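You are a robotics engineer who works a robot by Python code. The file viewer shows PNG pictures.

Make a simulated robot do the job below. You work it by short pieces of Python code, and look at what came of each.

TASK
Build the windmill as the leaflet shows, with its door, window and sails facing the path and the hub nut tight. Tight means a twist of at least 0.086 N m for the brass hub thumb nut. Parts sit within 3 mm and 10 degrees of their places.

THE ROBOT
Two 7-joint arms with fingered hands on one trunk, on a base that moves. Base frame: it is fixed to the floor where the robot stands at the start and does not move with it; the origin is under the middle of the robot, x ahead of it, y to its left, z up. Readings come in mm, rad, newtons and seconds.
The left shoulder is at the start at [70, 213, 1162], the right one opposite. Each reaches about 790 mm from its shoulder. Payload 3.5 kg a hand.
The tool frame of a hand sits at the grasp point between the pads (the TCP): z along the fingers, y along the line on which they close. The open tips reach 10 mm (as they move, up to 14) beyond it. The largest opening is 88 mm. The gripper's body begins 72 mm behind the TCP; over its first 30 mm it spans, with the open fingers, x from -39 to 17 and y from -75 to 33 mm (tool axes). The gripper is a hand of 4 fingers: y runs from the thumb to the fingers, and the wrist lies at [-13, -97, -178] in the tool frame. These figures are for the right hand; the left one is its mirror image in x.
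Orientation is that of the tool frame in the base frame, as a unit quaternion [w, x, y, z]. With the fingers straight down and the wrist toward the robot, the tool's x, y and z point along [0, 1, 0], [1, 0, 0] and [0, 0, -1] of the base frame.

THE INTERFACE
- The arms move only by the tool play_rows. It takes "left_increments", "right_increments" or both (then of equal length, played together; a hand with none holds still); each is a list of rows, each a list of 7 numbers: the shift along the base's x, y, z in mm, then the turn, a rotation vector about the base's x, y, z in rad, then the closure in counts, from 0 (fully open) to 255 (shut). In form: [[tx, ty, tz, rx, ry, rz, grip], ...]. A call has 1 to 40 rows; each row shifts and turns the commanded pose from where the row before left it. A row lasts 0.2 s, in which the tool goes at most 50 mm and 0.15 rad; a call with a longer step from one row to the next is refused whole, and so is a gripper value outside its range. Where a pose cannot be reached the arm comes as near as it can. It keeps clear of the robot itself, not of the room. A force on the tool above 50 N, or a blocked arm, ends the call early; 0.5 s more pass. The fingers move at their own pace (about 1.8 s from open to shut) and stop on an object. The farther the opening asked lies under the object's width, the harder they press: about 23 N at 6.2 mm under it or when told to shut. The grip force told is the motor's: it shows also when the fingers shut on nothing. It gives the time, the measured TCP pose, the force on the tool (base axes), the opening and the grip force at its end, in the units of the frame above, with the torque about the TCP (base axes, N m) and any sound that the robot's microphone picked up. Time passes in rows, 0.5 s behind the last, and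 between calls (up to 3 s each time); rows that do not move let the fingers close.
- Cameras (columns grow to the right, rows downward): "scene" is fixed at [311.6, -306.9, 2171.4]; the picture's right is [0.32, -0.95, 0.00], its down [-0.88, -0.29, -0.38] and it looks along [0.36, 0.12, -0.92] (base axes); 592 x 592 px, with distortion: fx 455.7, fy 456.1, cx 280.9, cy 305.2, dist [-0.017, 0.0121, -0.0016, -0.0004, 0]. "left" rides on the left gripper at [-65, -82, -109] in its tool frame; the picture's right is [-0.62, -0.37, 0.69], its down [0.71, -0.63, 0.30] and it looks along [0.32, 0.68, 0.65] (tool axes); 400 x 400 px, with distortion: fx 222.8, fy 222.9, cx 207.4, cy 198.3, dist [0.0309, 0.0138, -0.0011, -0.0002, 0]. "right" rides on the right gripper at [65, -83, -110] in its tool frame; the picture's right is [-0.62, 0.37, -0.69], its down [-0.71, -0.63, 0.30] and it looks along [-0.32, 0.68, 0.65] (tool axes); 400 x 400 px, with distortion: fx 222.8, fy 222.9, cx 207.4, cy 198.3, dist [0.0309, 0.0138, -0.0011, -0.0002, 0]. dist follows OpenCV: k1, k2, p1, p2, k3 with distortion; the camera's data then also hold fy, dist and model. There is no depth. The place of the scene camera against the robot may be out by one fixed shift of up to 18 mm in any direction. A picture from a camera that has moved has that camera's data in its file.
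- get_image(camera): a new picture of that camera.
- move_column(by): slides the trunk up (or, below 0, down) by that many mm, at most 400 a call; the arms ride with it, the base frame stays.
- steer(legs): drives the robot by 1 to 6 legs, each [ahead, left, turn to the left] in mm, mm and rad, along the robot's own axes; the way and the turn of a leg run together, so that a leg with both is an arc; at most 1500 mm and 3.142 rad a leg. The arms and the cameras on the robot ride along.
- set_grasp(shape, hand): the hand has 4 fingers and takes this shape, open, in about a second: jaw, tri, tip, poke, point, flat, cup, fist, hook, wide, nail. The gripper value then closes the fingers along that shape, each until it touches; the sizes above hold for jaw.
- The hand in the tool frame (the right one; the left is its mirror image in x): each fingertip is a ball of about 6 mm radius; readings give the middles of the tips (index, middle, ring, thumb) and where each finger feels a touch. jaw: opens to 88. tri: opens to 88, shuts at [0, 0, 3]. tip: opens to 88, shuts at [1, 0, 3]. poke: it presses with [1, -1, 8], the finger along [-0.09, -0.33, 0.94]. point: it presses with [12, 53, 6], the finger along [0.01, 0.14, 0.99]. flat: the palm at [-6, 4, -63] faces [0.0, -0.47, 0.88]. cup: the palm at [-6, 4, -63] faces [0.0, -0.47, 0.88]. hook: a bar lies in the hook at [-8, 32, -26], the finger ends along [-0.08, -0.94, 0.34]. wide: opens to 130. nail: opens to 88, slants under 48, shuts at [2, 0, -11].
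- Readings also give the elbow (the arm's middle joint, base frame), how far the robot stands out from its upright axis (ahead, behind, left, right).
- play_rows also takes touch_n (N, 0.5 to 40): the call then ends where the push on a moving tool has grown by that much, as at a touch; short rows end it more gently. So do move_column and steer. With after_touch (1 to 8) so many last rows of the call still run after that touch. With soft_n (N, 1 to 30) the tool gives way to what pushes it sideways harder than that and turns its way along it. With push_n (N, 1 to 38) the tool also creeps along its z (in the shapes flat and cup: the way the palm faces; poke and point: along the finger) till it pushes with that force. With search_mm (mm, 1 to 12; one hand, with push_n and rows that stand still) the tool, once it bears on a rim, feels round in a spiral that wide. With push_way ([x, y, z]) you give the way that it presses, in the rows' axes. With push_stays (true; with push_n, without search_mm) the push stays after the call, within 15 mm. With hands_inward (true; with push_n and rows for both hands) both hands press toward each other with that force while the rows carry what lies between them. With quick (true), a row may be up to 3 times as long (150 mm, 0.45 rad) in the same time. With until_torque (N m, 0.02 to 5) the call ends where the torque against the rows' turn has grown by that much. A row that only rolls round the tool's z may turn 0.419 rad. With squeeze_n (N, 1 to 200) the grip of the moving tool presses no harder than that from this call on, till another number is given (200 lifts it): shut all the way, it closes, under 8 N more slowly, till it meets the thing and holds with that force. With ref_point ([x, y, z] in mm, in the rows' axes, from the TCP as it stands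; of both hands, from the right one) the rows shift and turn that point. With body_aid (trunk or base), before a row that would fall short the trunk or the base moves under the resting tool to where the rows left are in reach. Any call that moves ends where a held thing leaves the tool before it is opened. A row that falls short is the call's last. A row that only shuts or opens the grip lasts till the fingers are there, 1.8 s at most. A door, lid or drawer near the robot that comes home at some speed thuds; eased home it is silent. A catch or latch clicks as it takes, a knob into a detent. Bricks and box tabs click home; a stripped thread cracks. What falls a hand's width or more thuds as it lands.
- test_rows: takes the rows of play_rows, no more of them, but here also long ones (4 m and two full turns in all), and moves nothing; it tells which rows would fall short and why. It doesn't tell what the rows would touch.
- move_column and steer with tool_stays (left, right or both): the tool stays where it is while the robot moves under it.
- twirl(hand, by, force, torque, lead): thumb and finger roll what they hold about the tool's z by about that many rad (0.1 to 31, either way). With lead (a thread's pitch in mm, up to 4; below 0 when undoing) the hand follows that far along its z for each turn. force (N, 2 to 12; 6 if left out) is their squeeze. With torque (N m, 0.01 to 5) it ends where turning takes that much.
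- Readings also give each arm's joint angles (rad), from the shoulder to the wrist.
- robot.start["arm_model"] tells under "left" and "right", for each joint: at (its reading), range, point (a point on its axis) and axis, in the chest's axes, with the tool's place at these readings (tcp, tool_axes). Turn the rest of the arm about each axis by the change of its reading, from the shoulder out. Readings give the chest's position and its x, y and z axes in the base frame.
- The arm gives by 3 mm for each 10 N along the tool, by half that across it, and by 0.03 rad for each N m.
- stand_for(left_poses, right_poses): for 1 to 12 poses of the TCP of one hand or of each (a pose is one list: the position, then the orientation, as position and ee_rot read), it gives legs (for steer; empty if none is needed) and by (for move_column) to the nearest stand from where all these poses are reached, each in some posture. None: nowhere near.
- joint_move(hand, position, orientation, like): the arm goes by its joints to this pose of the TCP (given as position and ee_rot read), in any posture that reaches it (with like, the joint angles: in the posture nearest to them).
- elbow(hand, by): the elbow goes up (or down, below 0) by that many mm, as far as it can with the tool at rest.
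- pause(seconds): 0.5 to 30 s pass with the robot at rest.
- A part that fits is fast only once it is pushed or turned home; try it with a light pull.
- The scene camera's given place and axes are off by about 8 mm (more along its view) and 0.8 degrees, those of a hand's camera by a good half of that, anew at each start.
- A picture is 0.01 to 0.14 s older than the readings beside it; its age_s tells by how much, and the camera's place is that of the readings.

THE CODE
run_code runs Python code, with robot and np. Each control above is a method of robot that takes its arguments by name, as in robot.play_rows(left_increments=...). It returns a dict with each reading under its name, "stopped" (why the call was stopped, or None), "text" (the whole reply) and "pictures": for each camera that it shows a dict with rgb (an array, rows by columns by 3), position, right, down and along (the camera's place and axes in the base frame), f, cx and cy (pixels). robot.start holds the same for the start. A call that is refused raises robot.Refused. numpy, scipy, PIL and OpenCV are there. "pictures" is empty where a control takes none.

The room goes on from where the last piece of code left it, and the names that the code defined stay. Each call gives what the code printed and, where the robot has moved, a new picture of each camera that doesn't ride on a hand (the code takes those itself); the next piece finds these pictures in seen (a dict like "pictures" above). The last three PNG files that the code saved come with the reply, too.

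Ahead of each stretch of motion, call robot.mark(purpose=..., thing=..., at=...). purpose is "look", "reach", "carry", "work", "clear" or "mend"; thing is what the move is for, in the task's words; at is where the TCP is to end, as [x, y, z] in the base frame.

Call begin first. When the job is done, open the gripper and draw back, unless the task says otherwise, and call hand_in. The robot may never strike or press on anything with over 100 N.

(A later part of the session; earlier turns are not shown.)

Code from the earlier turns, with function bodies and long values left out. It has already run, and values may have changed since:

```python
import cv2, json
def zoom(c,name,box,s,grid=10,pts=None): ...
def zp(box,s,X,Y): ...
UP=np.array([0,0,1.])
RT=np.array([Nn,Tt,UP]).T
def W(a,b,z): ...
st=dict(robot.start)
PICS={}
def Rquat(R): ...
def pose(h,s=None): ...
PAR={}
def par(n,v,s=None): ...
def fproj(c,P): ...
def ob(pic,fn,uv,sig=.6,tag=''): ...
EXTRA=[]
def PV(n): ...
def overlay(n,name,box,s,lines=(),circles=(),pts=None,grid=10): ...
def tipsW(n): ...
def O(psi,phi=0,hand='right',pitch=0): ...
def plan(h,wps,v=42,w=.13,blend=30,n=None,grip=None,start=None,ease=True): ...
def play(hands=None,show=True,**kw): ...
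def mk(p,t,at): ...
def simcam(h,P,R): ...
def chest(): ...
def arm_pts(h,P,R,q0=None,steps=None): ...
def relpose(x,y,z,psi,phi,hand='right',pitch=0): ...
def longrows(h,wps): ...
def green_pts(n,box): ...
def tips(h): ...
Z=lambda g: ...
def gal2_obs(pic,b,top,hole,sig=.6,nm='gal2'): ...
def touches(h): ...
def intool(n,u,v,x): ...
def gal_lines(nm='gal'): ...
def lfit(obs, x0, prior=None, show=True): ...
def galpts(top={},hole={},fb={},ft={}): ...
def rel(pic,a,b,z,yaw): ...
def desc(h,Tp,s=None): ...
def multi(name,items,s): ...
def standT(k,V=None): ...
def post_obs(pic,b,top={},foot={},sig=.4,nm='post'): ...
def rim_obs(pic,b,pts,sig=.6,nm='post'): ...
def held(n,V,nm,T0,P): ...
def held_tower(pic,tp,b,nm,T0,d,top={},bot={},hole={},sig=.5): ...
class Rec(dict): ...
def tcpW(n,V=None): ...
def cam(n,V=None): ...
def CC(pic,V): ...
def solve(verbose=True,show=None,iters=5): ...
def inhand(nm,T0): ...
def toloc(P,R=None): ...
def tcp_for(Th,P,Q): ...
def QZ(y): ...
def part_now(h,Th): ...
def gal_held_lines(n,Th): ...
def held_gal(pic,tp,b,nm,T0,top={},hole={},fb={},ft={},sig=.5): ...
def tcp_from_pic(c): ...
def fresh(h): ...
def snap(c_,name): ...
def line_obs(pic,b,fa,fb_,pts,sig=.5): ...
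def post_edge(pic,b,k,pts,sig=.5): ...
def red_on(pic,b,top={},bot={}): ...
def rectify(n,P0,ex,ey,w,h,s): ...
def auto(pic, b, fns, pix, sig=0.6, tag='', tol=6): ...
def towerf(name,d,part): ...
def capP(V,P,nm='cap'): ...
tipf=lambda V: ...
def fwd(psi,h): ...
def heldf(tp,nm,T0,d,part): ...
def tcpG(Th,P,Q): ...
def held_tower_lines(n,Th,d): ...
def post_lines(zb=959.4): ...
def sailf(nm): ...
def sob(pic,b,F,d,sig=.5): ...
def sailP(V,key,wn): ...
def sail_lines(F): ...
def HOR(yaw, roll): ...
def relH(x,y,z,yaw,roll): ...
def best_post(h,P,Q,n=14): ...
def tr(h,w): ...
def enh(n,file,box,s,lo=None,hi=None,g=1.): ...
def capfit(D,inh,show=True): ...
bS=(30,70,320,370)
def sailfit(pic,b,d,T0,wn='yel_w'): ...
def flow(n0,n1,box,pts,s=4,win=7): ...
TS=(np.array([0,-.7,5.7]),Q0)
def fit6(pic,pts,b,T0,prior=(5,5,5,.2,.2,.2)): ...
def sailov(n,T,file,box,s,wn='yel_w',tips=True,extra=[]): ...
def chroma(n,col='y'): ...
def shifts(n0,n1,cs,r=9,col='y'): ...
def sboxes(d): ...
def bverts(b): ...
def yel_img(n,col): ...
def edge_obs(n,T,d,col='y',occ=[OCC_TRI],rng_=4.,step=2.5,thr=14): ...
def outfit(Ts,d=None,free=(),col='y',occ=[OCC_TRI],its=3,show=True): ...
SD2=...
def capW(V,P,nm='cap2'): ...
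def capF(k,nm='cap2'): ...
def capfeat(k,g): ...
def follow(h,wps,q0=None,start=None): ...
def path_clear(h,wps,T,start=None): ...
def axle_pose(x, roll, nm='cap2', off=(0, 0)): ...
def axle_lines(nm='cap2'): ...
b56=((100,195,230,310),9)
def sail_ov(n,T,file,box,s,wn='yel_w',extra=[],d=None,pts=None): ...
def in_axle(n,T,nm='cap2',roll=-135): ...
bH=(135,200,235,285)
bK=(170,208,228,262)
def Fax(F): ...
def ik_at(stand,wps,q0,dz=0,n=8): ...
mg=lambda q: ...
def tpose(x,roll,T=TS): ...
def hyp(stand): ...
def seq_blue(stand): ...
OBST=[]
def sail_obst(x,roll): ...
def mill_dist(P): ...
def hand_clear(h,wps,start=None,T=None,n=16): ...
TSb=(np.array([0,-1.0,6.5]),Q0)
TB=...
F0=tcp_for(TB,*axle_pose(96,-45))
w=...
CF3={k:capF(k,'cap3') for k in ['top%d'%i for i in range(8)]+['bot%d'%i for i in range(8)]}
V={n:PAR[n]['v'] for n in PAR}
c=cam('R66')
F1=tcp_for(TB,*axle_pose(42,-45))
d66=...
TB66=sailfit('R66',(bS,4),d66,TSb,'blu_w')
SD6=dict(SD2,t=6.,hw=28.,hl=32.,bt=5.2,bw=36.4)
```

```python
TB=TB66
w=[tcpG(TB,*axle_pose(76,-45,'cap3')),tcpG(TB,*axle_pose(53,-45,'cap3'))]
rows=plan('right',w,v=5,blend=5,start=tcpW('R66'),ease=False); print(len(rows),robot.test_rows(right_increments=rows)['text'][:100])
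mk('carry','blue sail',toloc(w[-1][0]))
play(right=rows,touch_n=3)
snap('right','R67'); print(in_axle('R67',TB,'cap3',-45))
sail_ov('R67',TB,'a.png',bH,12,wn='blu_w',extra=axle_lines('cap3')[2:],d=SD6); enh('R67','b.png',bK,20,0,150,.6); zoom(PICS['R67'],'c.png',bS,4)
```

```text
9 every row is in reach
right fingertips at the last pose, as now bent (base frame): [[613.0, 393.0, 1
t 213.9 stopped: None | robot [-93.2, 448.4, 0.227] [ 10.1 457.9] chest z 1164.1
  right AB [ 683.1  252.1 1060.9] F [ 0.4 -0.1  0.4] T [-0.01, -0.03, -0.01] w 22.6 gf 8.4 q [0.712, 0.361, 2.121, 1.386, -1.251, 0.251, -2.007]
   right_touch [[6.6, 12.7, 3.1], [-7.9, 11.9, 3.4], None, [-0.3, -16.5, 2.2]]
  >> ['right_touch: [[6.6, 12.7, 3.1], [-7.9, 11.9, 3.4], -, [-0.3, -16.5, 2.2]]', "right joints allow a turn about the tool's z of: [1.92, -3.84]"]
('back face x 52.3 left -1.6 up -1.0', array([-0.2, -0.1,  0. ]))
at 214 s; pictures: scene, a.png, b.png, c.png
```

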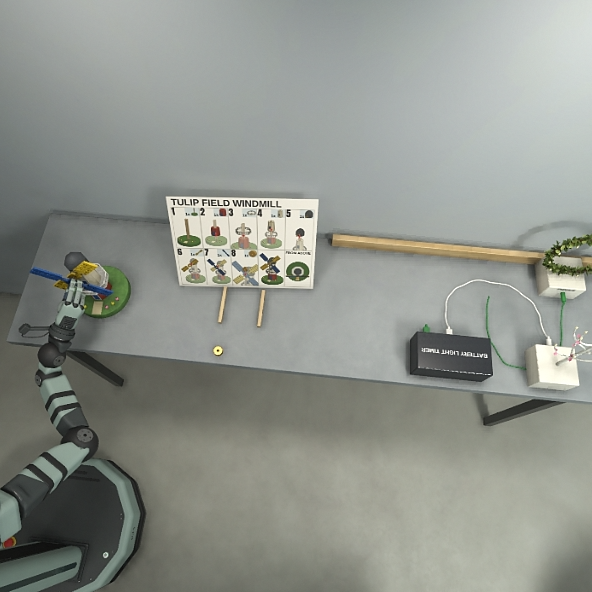

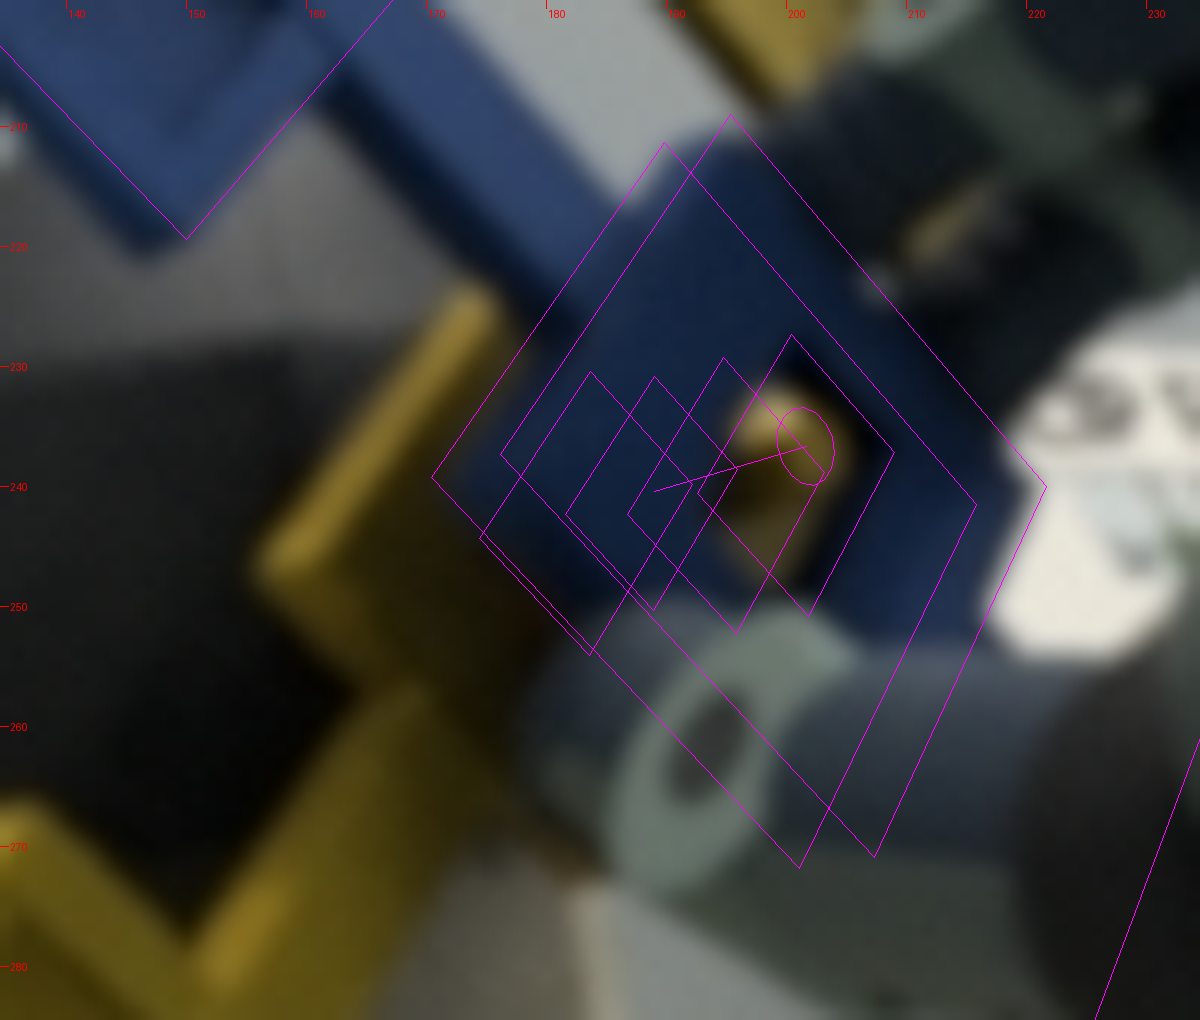

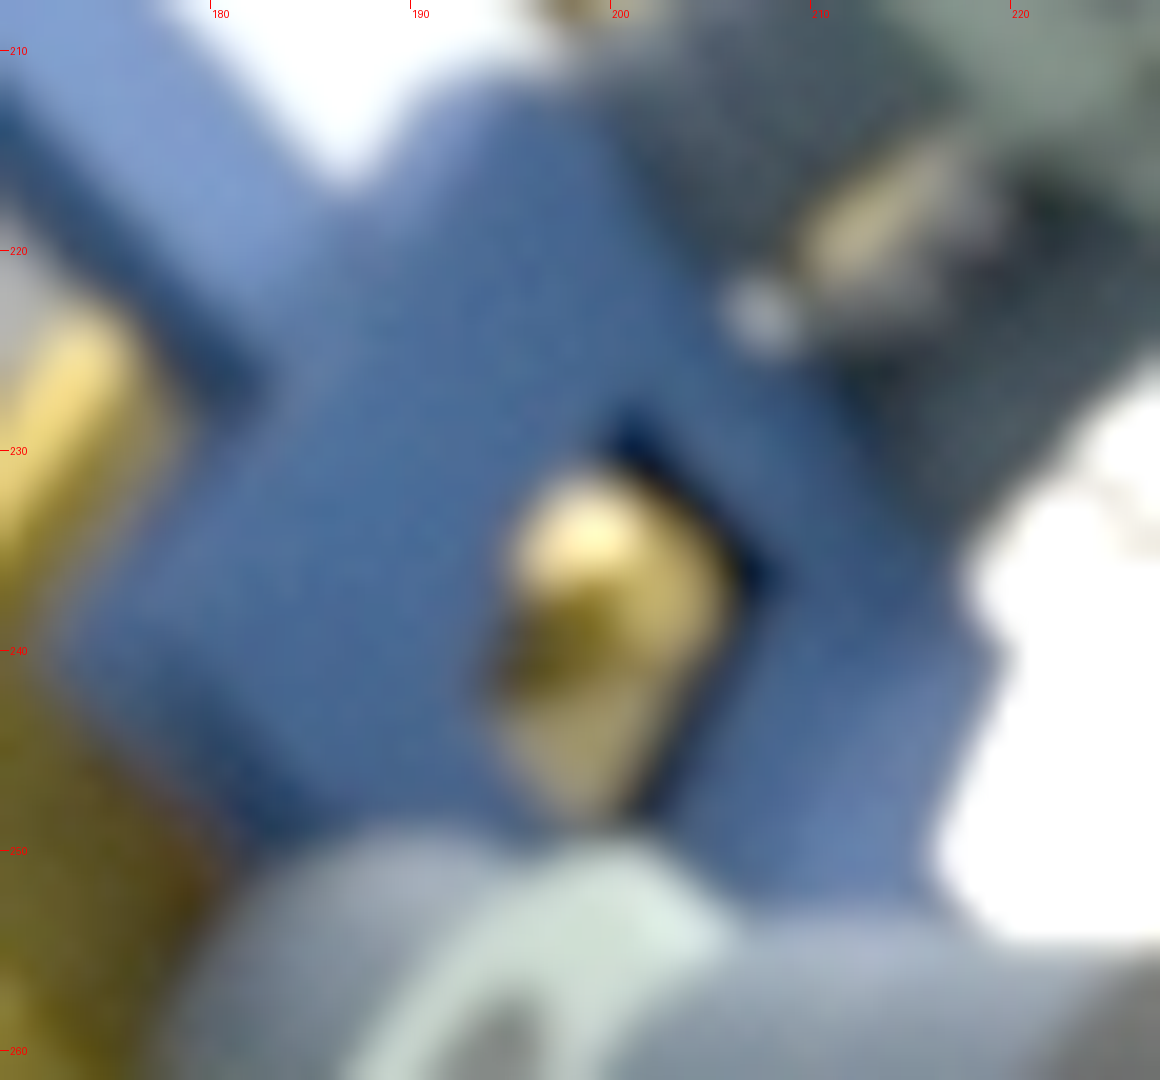

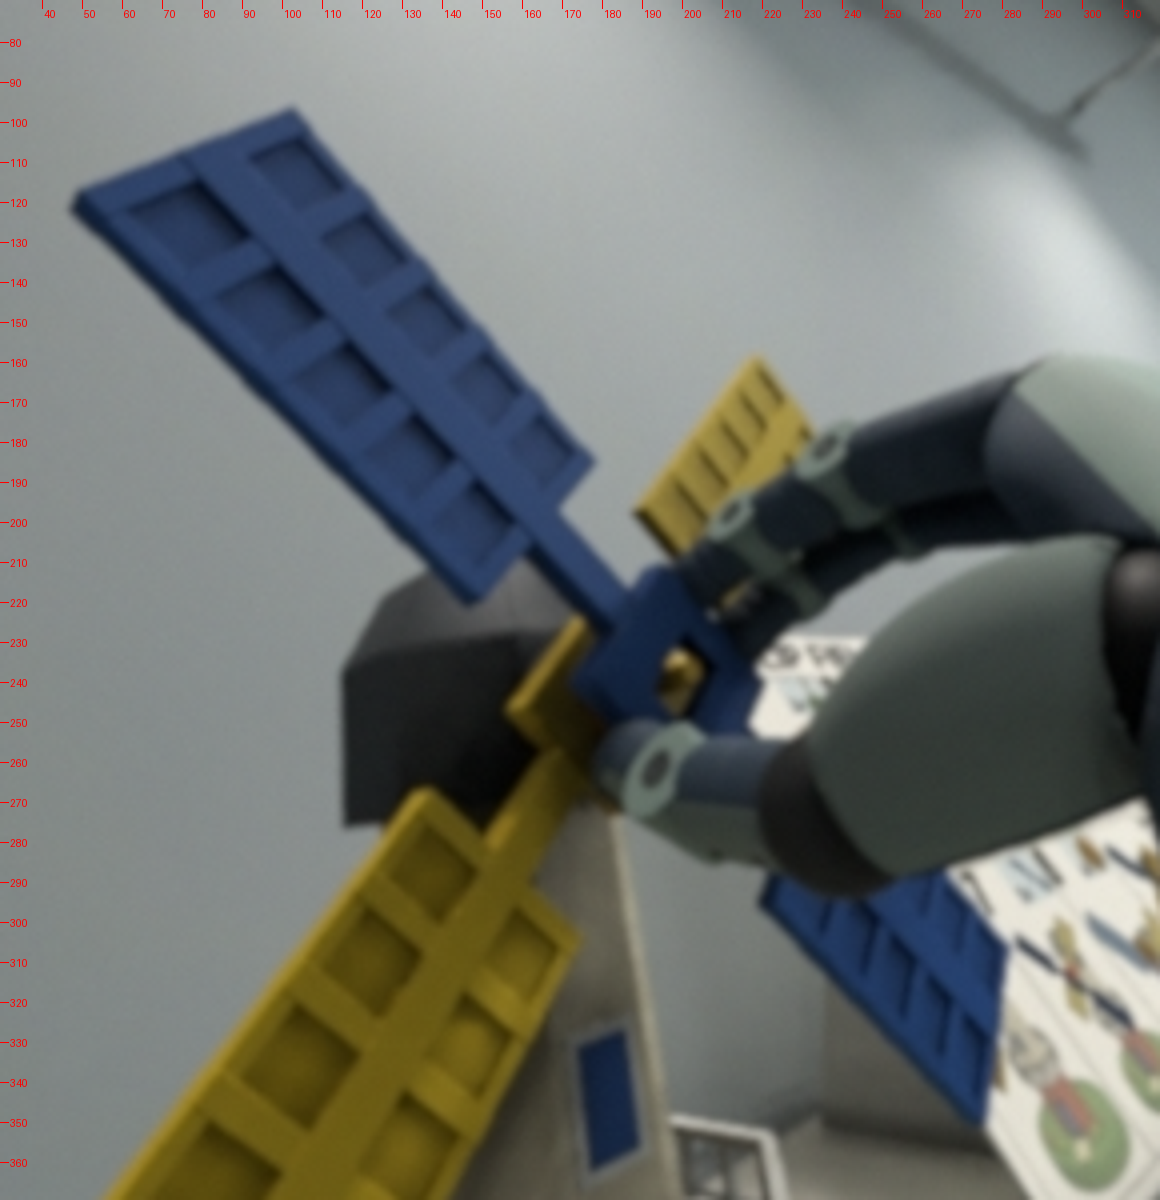

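```python
ax=QZ(PV('cap3')[3])[:,0]; lf=QZ(PV('cap3')[3])[:,1]
rows=[[*(ax*1.5+UP*1.1+lf*1.4),0,0,0,255]]+[[*(ax*1.5),0,0,0,255]]*7
mk('carry','blue sail',pose('right')[0]+ax*10)
play(right=rows,touch_n=2.8)
snap('right','R68'); print(in_axle('R68',TB,'cap3',-45),Fax(st['right_contact_force']))
sail_ov('R68',TB,'a.png',bH,12,wn='blu_w',extra=axle_lines('cap3')[2:],d=SD6); enh('R68','b.png',bK,20,0,150,.6); zoom(PICS['R68'],'c.png',bS,4)
```

```text
t 216.1 stopped: stopped in row 8 (right hand): the force on the tool changed by as much as was asked; the commanded pose now lies on the row's line, as far along as the tool got | robot [-93.2, 448.4, 0.227] [ 10.1 457.9] chest z 1164.1
  right AB [ 690.4  253.3 1063.9] F [-0.8 -0.3 -0.3] T [-0.02, 0.03, 0.03] w 22.6 gf 8.4 q [0.735, 0.342, 2.122, 1.337, -1.234, 0.251, -1.984]
   right_touch [[6.8, 13.2, 2.5], [-6.4, 11.7, 3.7], None, [1.2, -16.0, 3.1]]
  >> ['right_touch: [[6.8, 13.2, 2.5], [-6.4, 11.7, 3.7], -, [1.2, -16.0, 3.1]]', "right joints allow a turn about the tool's z of: [1.745, -4.014]", "stopped in row 8 (right hand): the force on the tool changed by as much as was asked; the commanded pose now lies on the row's line, as far along as the tool got"]
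('back face x 44.1 left -0.1 up 1.3', array([-0.2,  0. ,  0.2])) [-0.8 -0.3 -0.3]
at 216 s; pictures: scene, a.png, b.png, c.png
```

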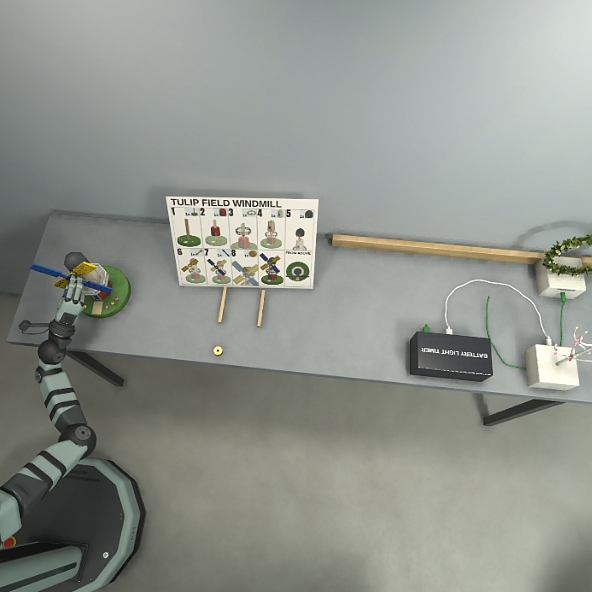

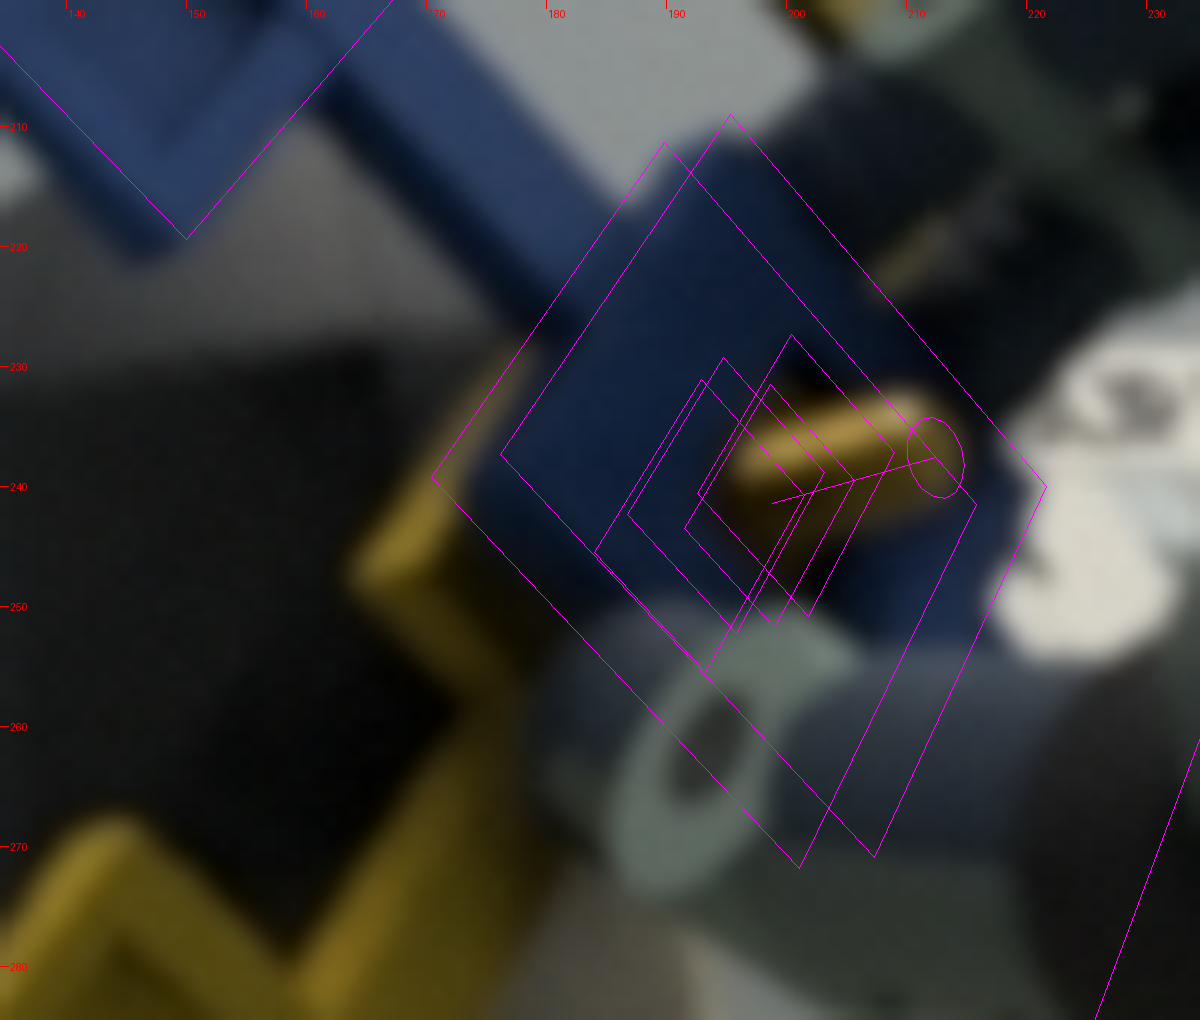

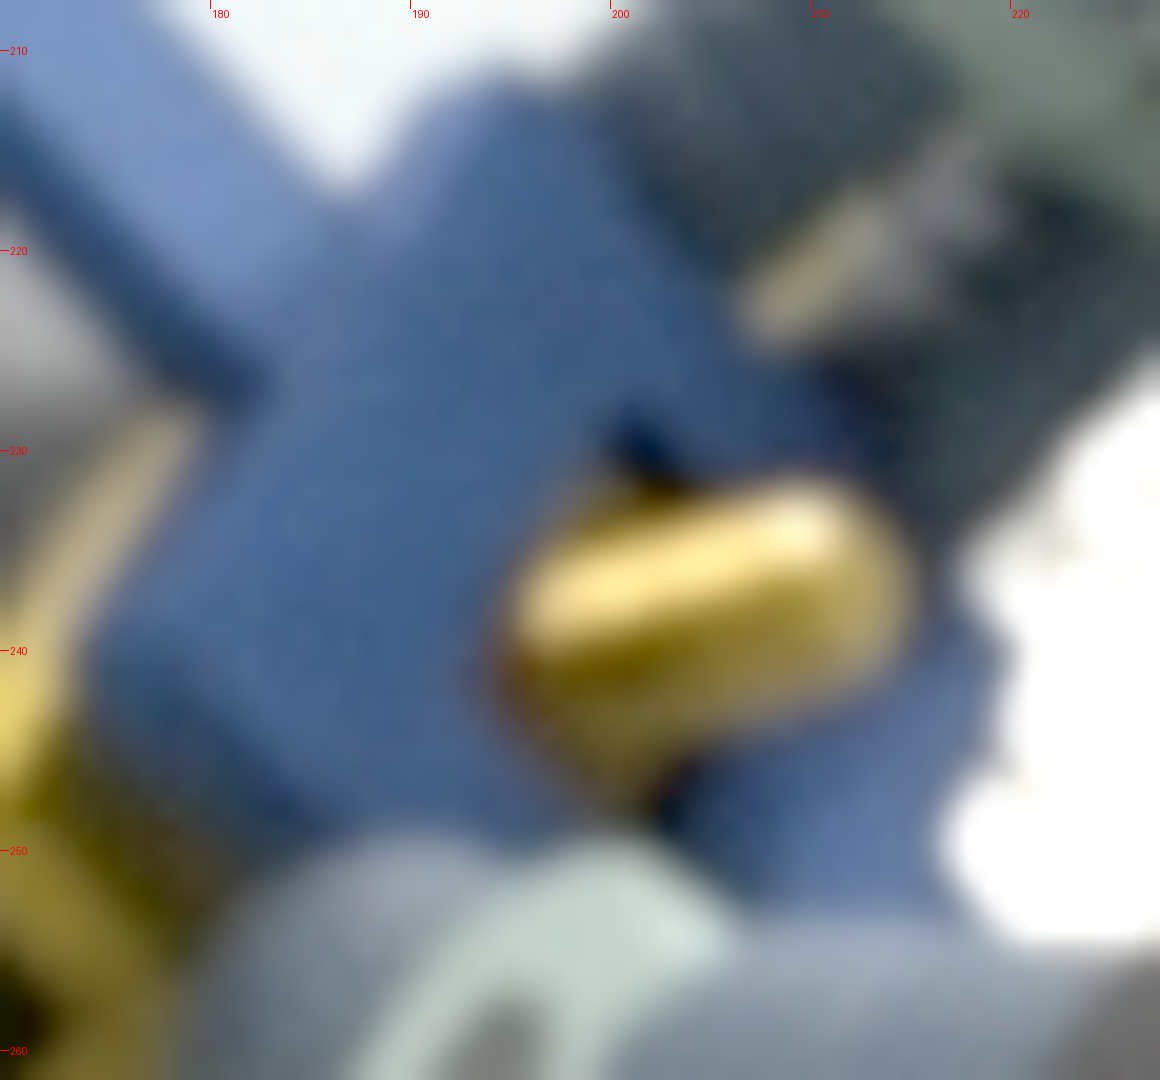

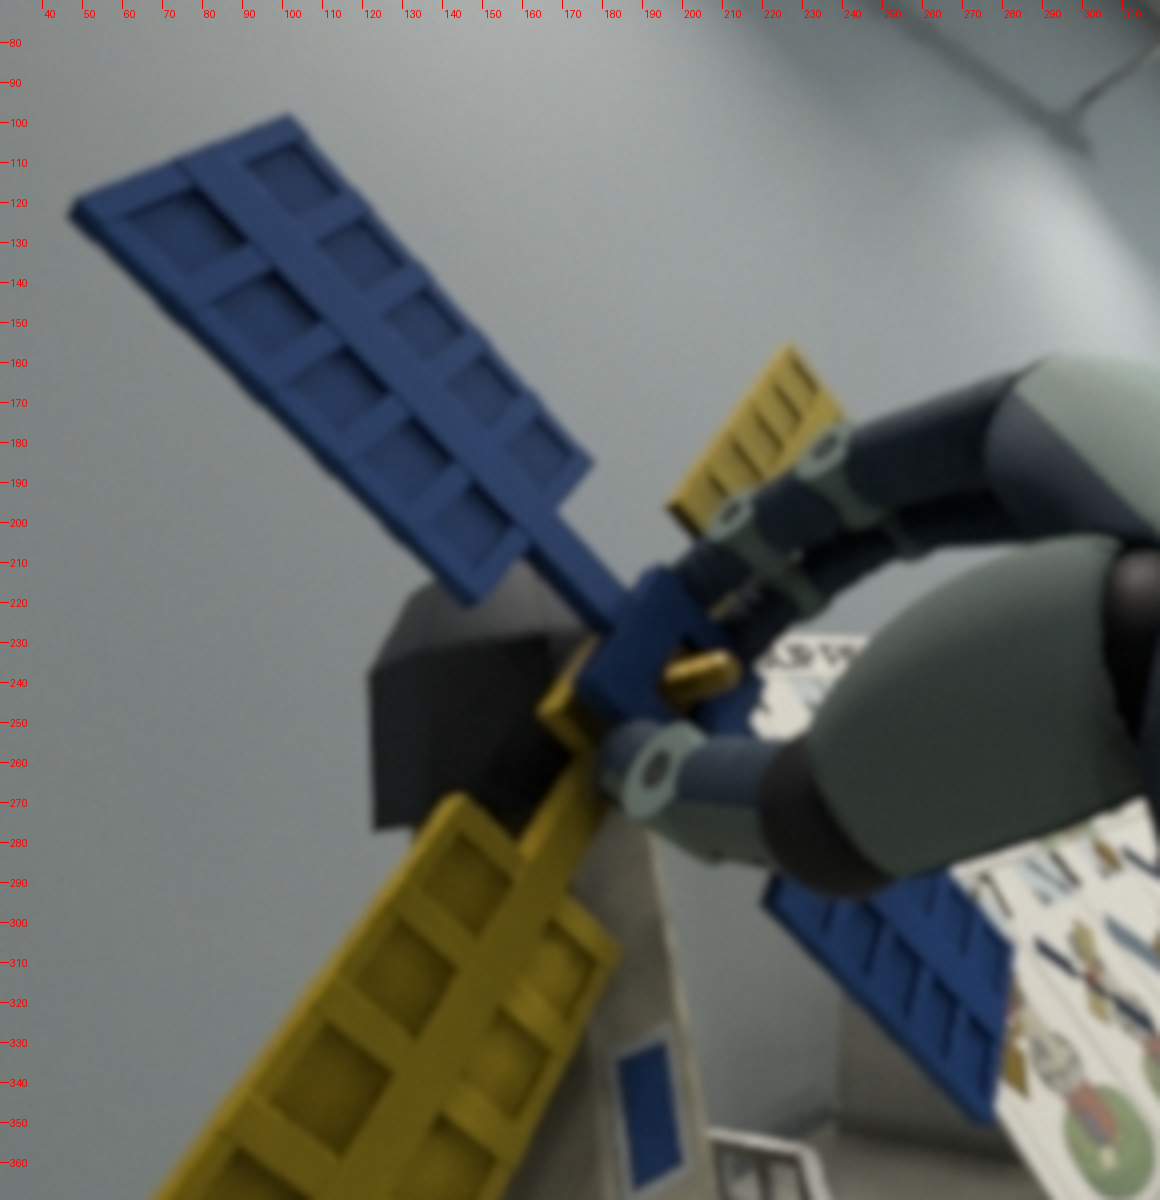

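```python
p,R=pose('right'); yt=R[:,1]
mk('work','blue sail',p-ax*4)
rows=[Z(150),[*(-ax*6-UP*.4),0,0,0,150],[*(-ax*5-yt*1.3-UP*.3),0,0,0,150],Z(220)]
play(right=rows)
snap('right','R69'); print(st['right_fingertips'])
zoom(PICS['R69'],'a.png',bS,4); overlay('R69','b.png',bH,12,lines=axle_lines('cap3')[2:],circles=[(t,5.7) for t in tipsW('R69')])
```

```text
t 219.8 stopped: None | robot [-93.2, 448.4, 0.227] [ 10.1 457.9] chest z 1164.1
  right AB [ 681.1  254.1 1062.2] F [-1.3  0.  -0.2] T [-0.02, 0.02, -0.04] w 14.0 gf 4.9 q [0.716, 0.363, 2.108, 1.393, -1.264, 0.258, -2.014]
  >> ["right joints allow a turn about the tool's z of: [1.92, -3.84]"]
[[7.0, 12.0, 2.7], [-6.8, 11.0, 2.2], [-20.8, -6.5, -47.7], [0.2, -10.2, 1.9]]
at 220 s; pictures: scene, a.png, b.png
```

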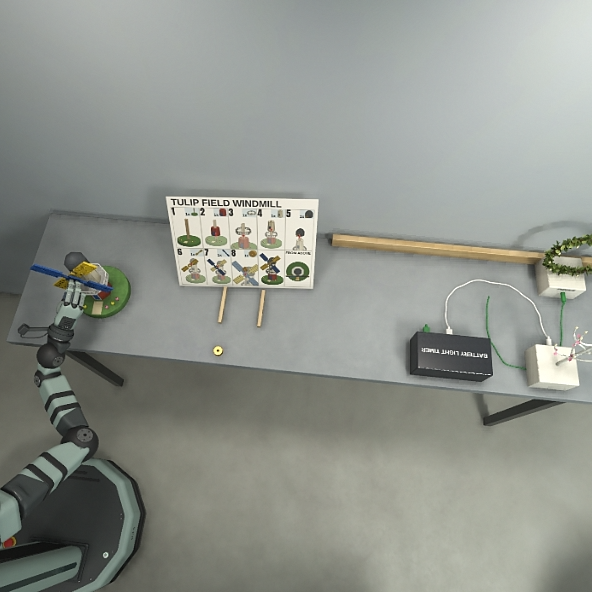

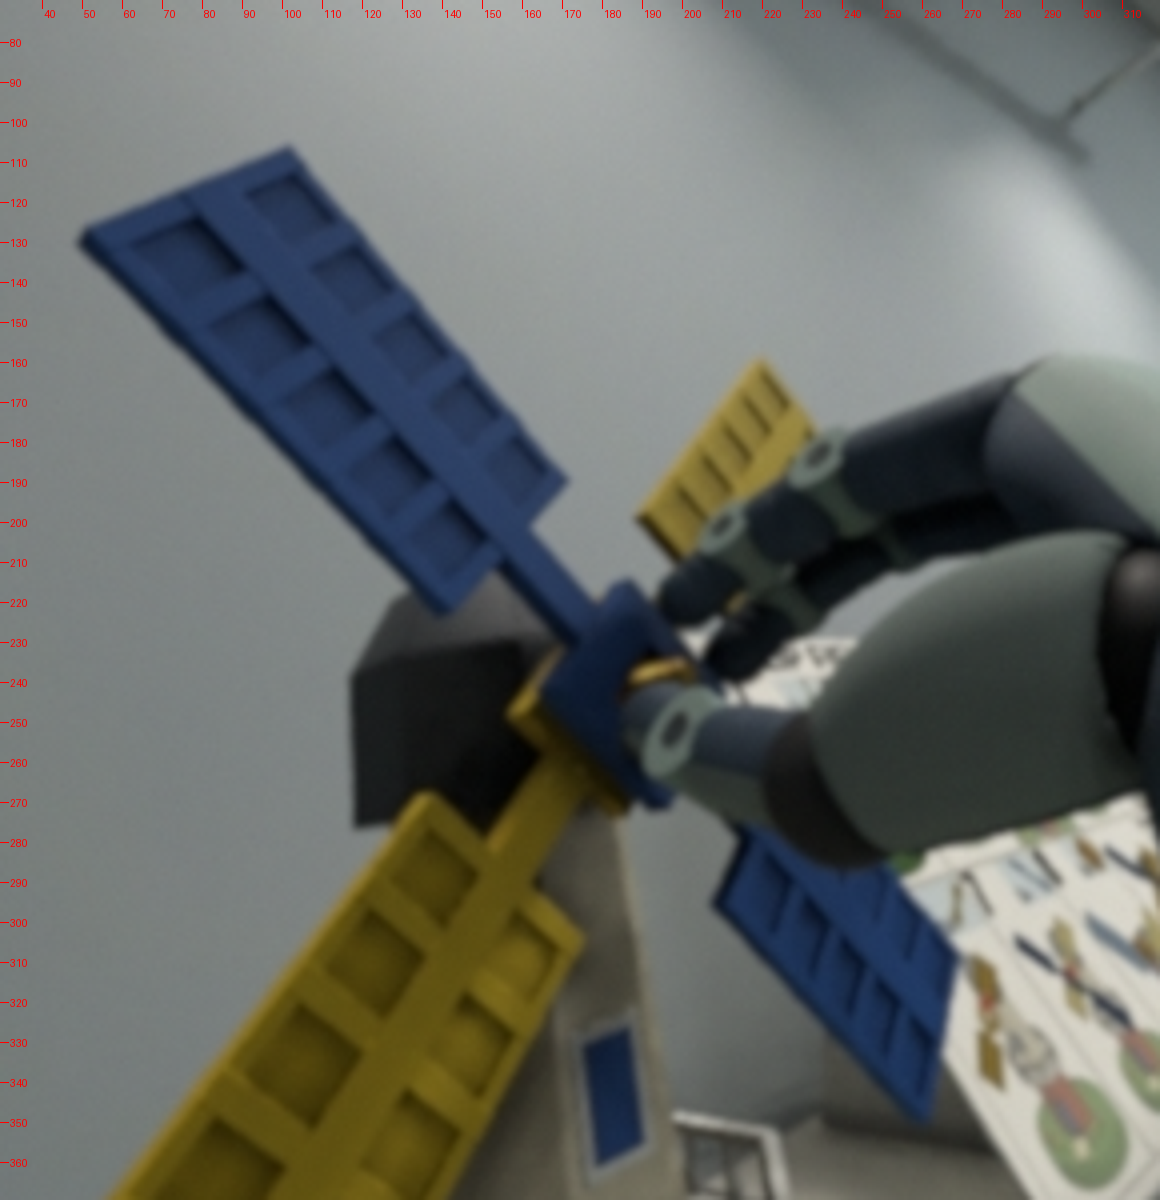

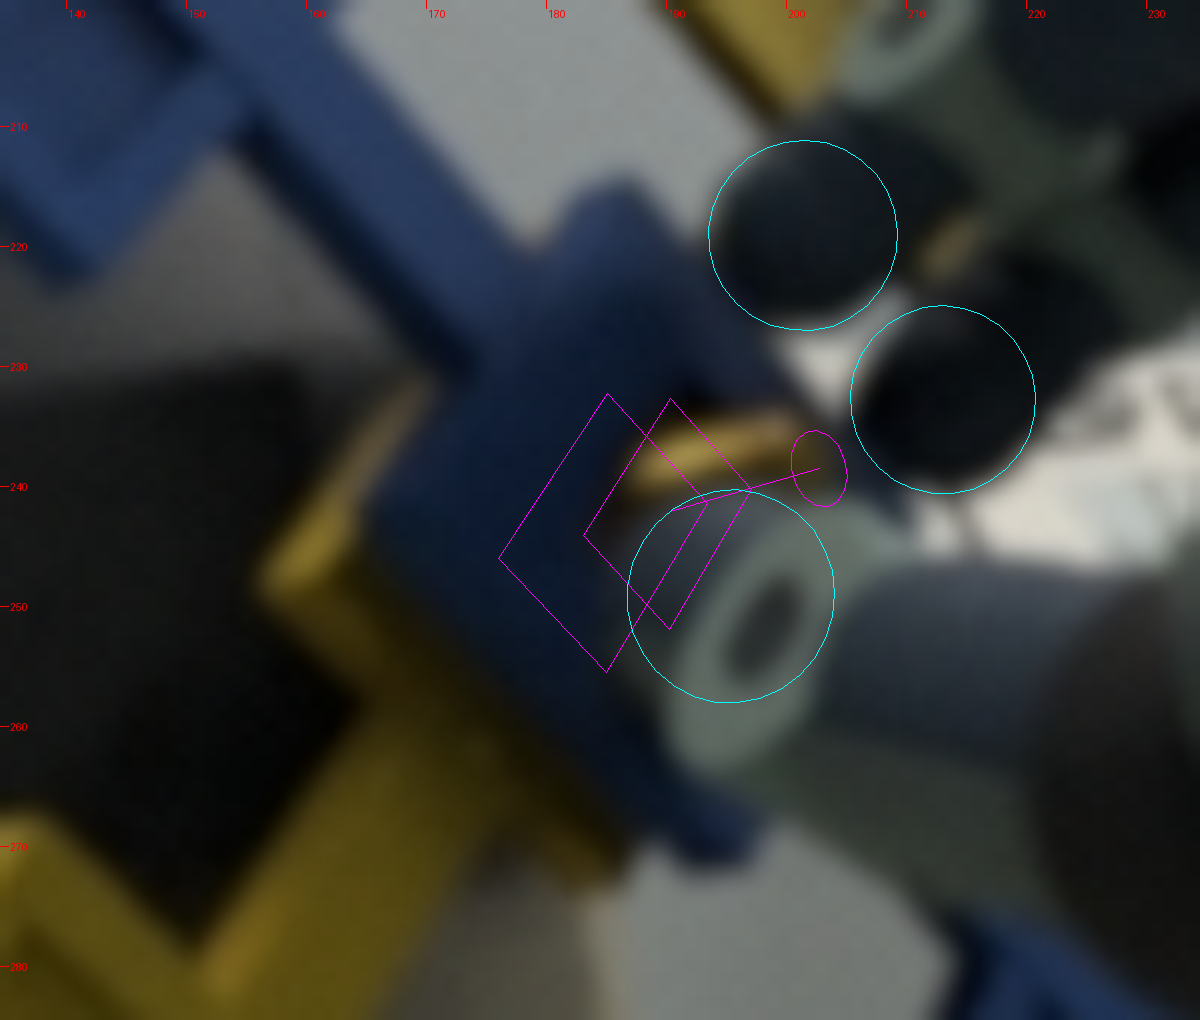

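```python
p0=pose('right')[0]; mk('work','blue sail',p0+ax*5.5)
play(right=[[*(ax*1.5),0,0,0,220]]*7,touch_n=3.5)
snap('right','R70'); print((pose('right')[0]-p0)@ax,Fax(st['right_contact_force']),st.get('right_touch'))
zoom(PICS['R70'],'a.png',bS,4); overlay('R70','b.png',bH,12,lines=axle_lines('cap3')[2:])
```

```text
t 221.5 stopped: stopped in row 6 (right hand): the force on the tool changed by as much as was asked; the commanded pose now lies on the row's line, as far along as the tool got | robot [-93.2, 448.4, 0.227] [ 10.1 457.9] chest z 1164.1
  right AB [ 685.6  253.7 1061.5] F [-0.8 -1.2 -0.7] T [-0.02, 0.02, -0.01] w 12.8 gf 0.0 q [0.726, 0.353, 2.11, 1.361, -1.253, 0.258, -1.995]
   right_touch [None, None, None, [-5.1, -13.9, 9.3]]
  >> ['right_touch: [-, -, -, [-5.1, -13.9, 9.3]]', "right joints allow a turn about the tool's z of: [1.92, -4.014]", "stopped in row 6 (right hand): the force on the tool changed by as much as was asked; the commanded pose now lies on the row's line, as far along as the tool got"]
4.4715571822214555 [-0.9 -1.1 -0.7] [None, None, None, [-5.1, -13.9, 9.3]]
at 221 s; pictures: scene, a.png, b.png
```

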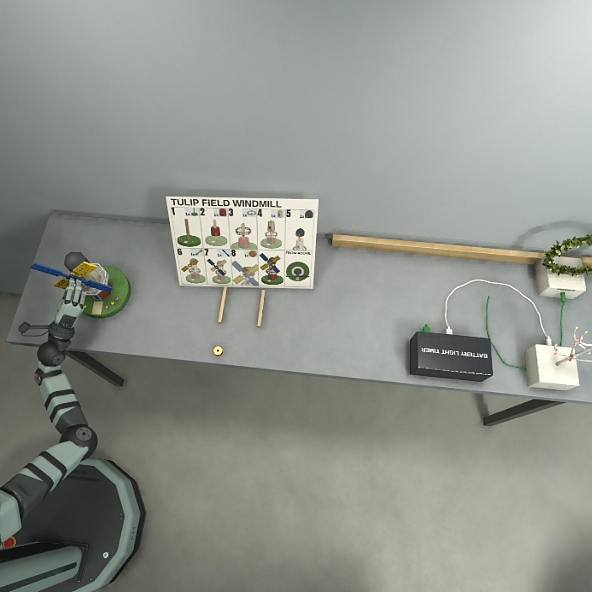

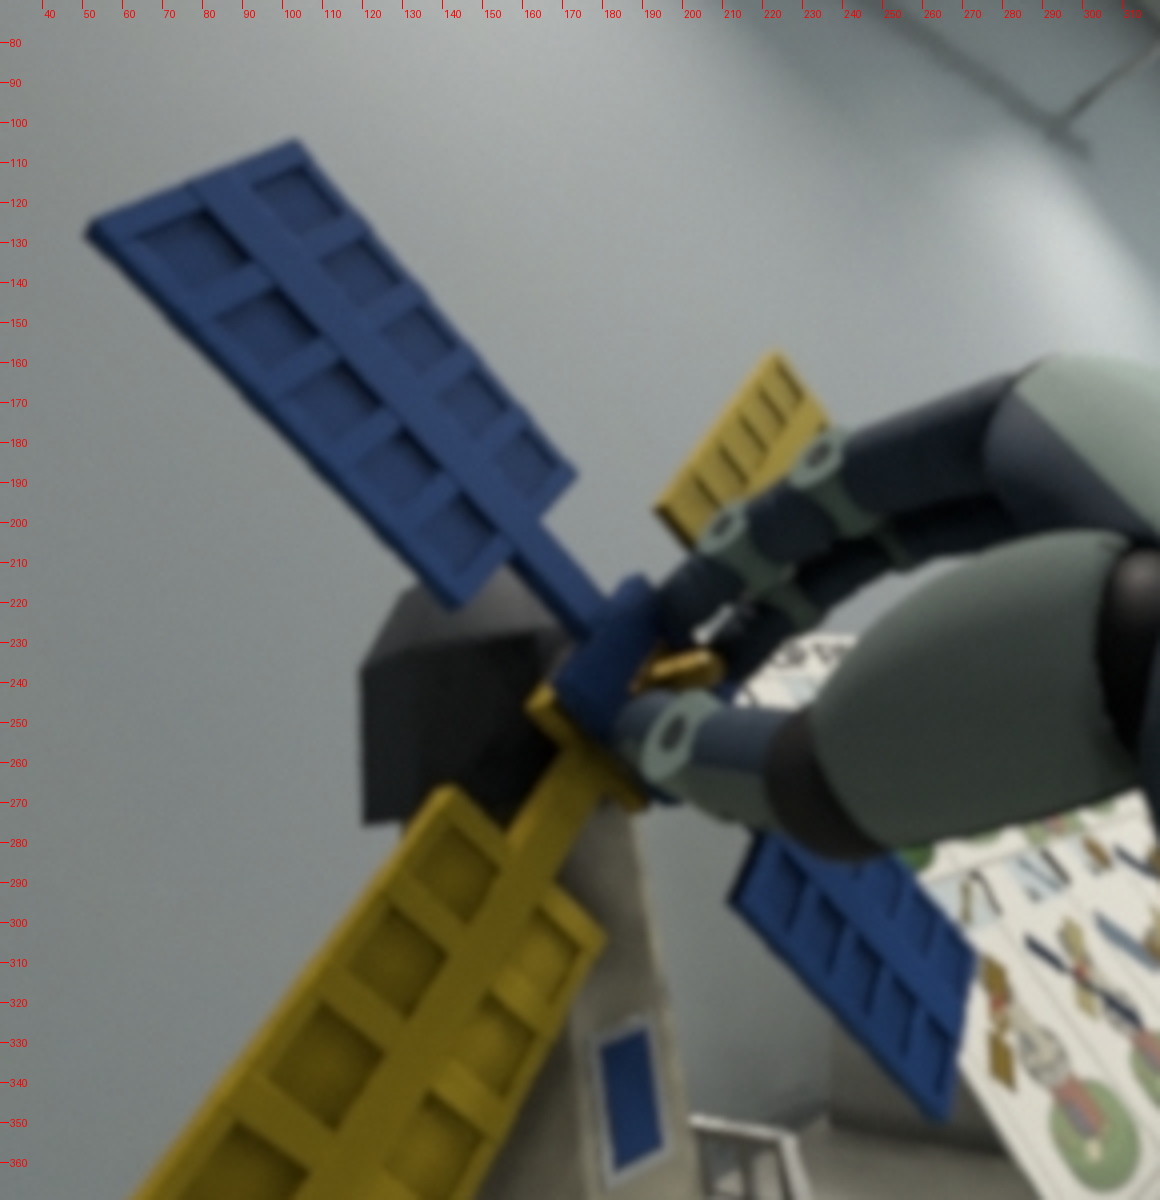

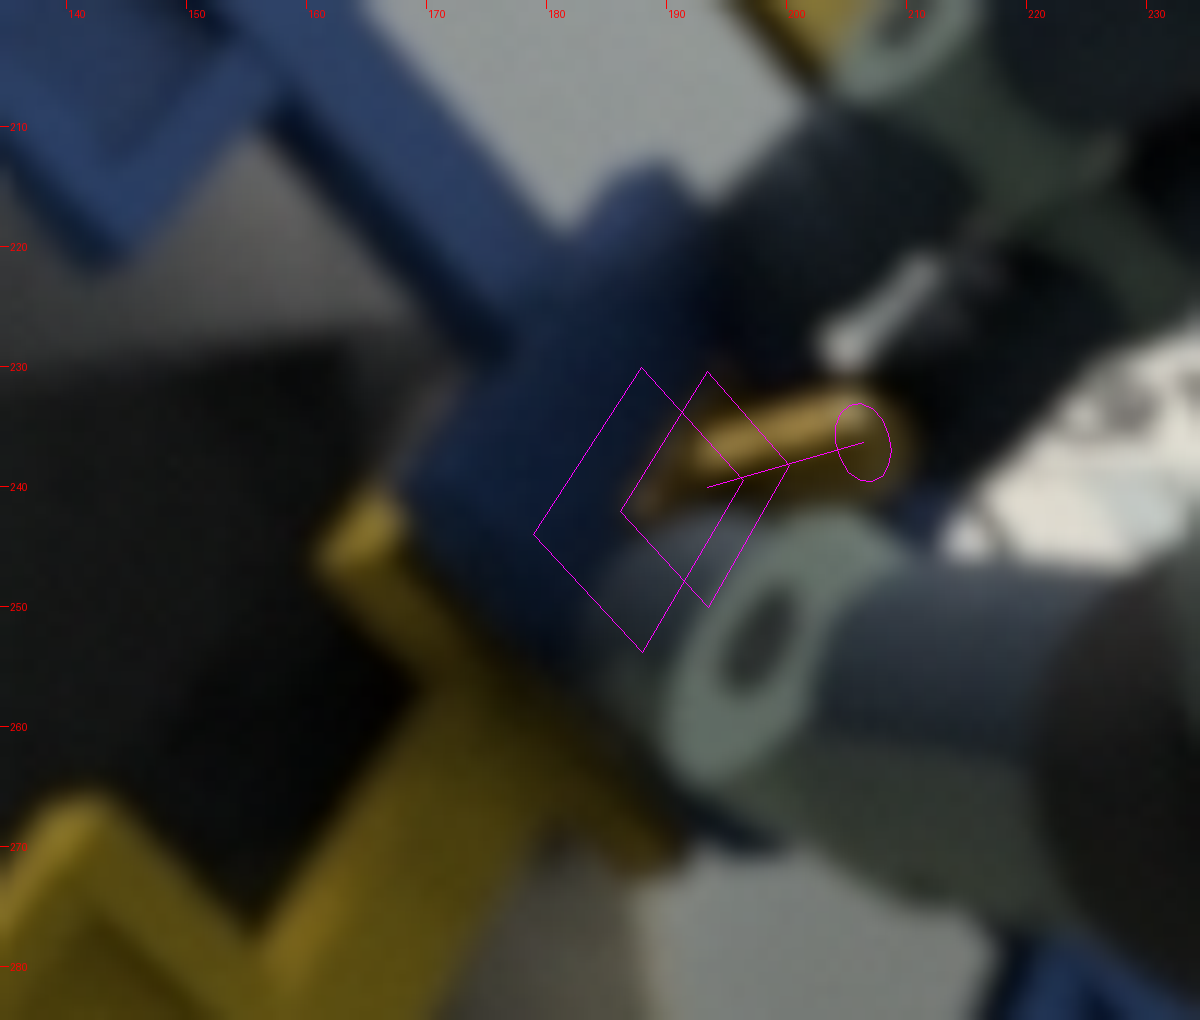

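```python
OBST.append(sail_obst(42,-45))
enh('R65','a.png',(183,330,228,378),20,20,230,.9)
V={n:PAR[n]['v'] for n in PAR}; c=cam('R65'); P=RT@PV('nut'); print(((fproj(c,P)-[183,330]+.5)*20).round(0),np.linalg.norm(P-c['position']))
# thread period
for n in ('L49','L53','L39','L30','L29'):
    a=np.asarray(PICS[n]['rgb']).astype(float)[...,0]; c=cam(n)
    sub=a[326:346,190:212]; x0=np.argmin(cv2.blur(np.asarray(PICS[n]['rgb']).astype(float)[326:346,188:215,2].mean(0)[None],(5,1))[0])+188
    y0,y1=(327,346) if n in('L49','L53','L39') else (322,339)
    pr=a[y0:y1,x0-5:x0+6]; pr=pr-cv2.GaussianBlur(pr,(1,7),2); S=(np.abs(np.fft.rfft(pr*np.hanning(len(pr))[:,None],128,axis=0))**2).sum(1); k=S[8:].argmax()+8; print(n,'period px',round(128/k,2),round(S[k]/np.median(S[8:]),1))
enh('L49','b.png',(192,320,216,352),30,20,120,1)
p,R=pose('right')
for psi in (0,-25,-50):
    hov=(W(592,-131,925),O(psi)); w=[(p-ax*55,R),hov]
    print(psi,tr('right',w),hand_clear('right',w))
    for roll in (-45,-90,-135):
        N0=tcp_for(TS,*axle_pose(90,roll,'cap3')); N1=tcp_for(TS,*axle_pose(48,roll,'cap3'))
        print('   ',roll,tr('right',w+[(W(592,-131,866),O(psi)),hov,N0,N1])[:70])
```

```text
[483. 482.] 301.77679479536806
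L49 period px 6.1 2.0
L53 period px 2.98 2.4
L39 period px 2.98 1.5
L30 period px 5.12 2.1
L29 period px 8.53 1.6
0 ok [-8, 22, 46, 63, 69, 77, 88, 102, 106, 100, 91, 83, 76, 69, 62, 56]
    -45 ok
    -90 ok
    -135 ok
-25 ok [-8, 20, 45, 63, 69, 77, 88, 106, 109, 101, 93, 85, 77, 70, 63, 56]
    -45 ok
    -90 ok
    -135 ok
-50 ok [-8, 20, 45, 62, 69, 77, 88, 107, 112, 104, 95, 87, 79, 71, 63, 56]
    -45 ok
    -90 ok
    -135 ok
at 221 s; pictures: scene, a.png, b.png
```

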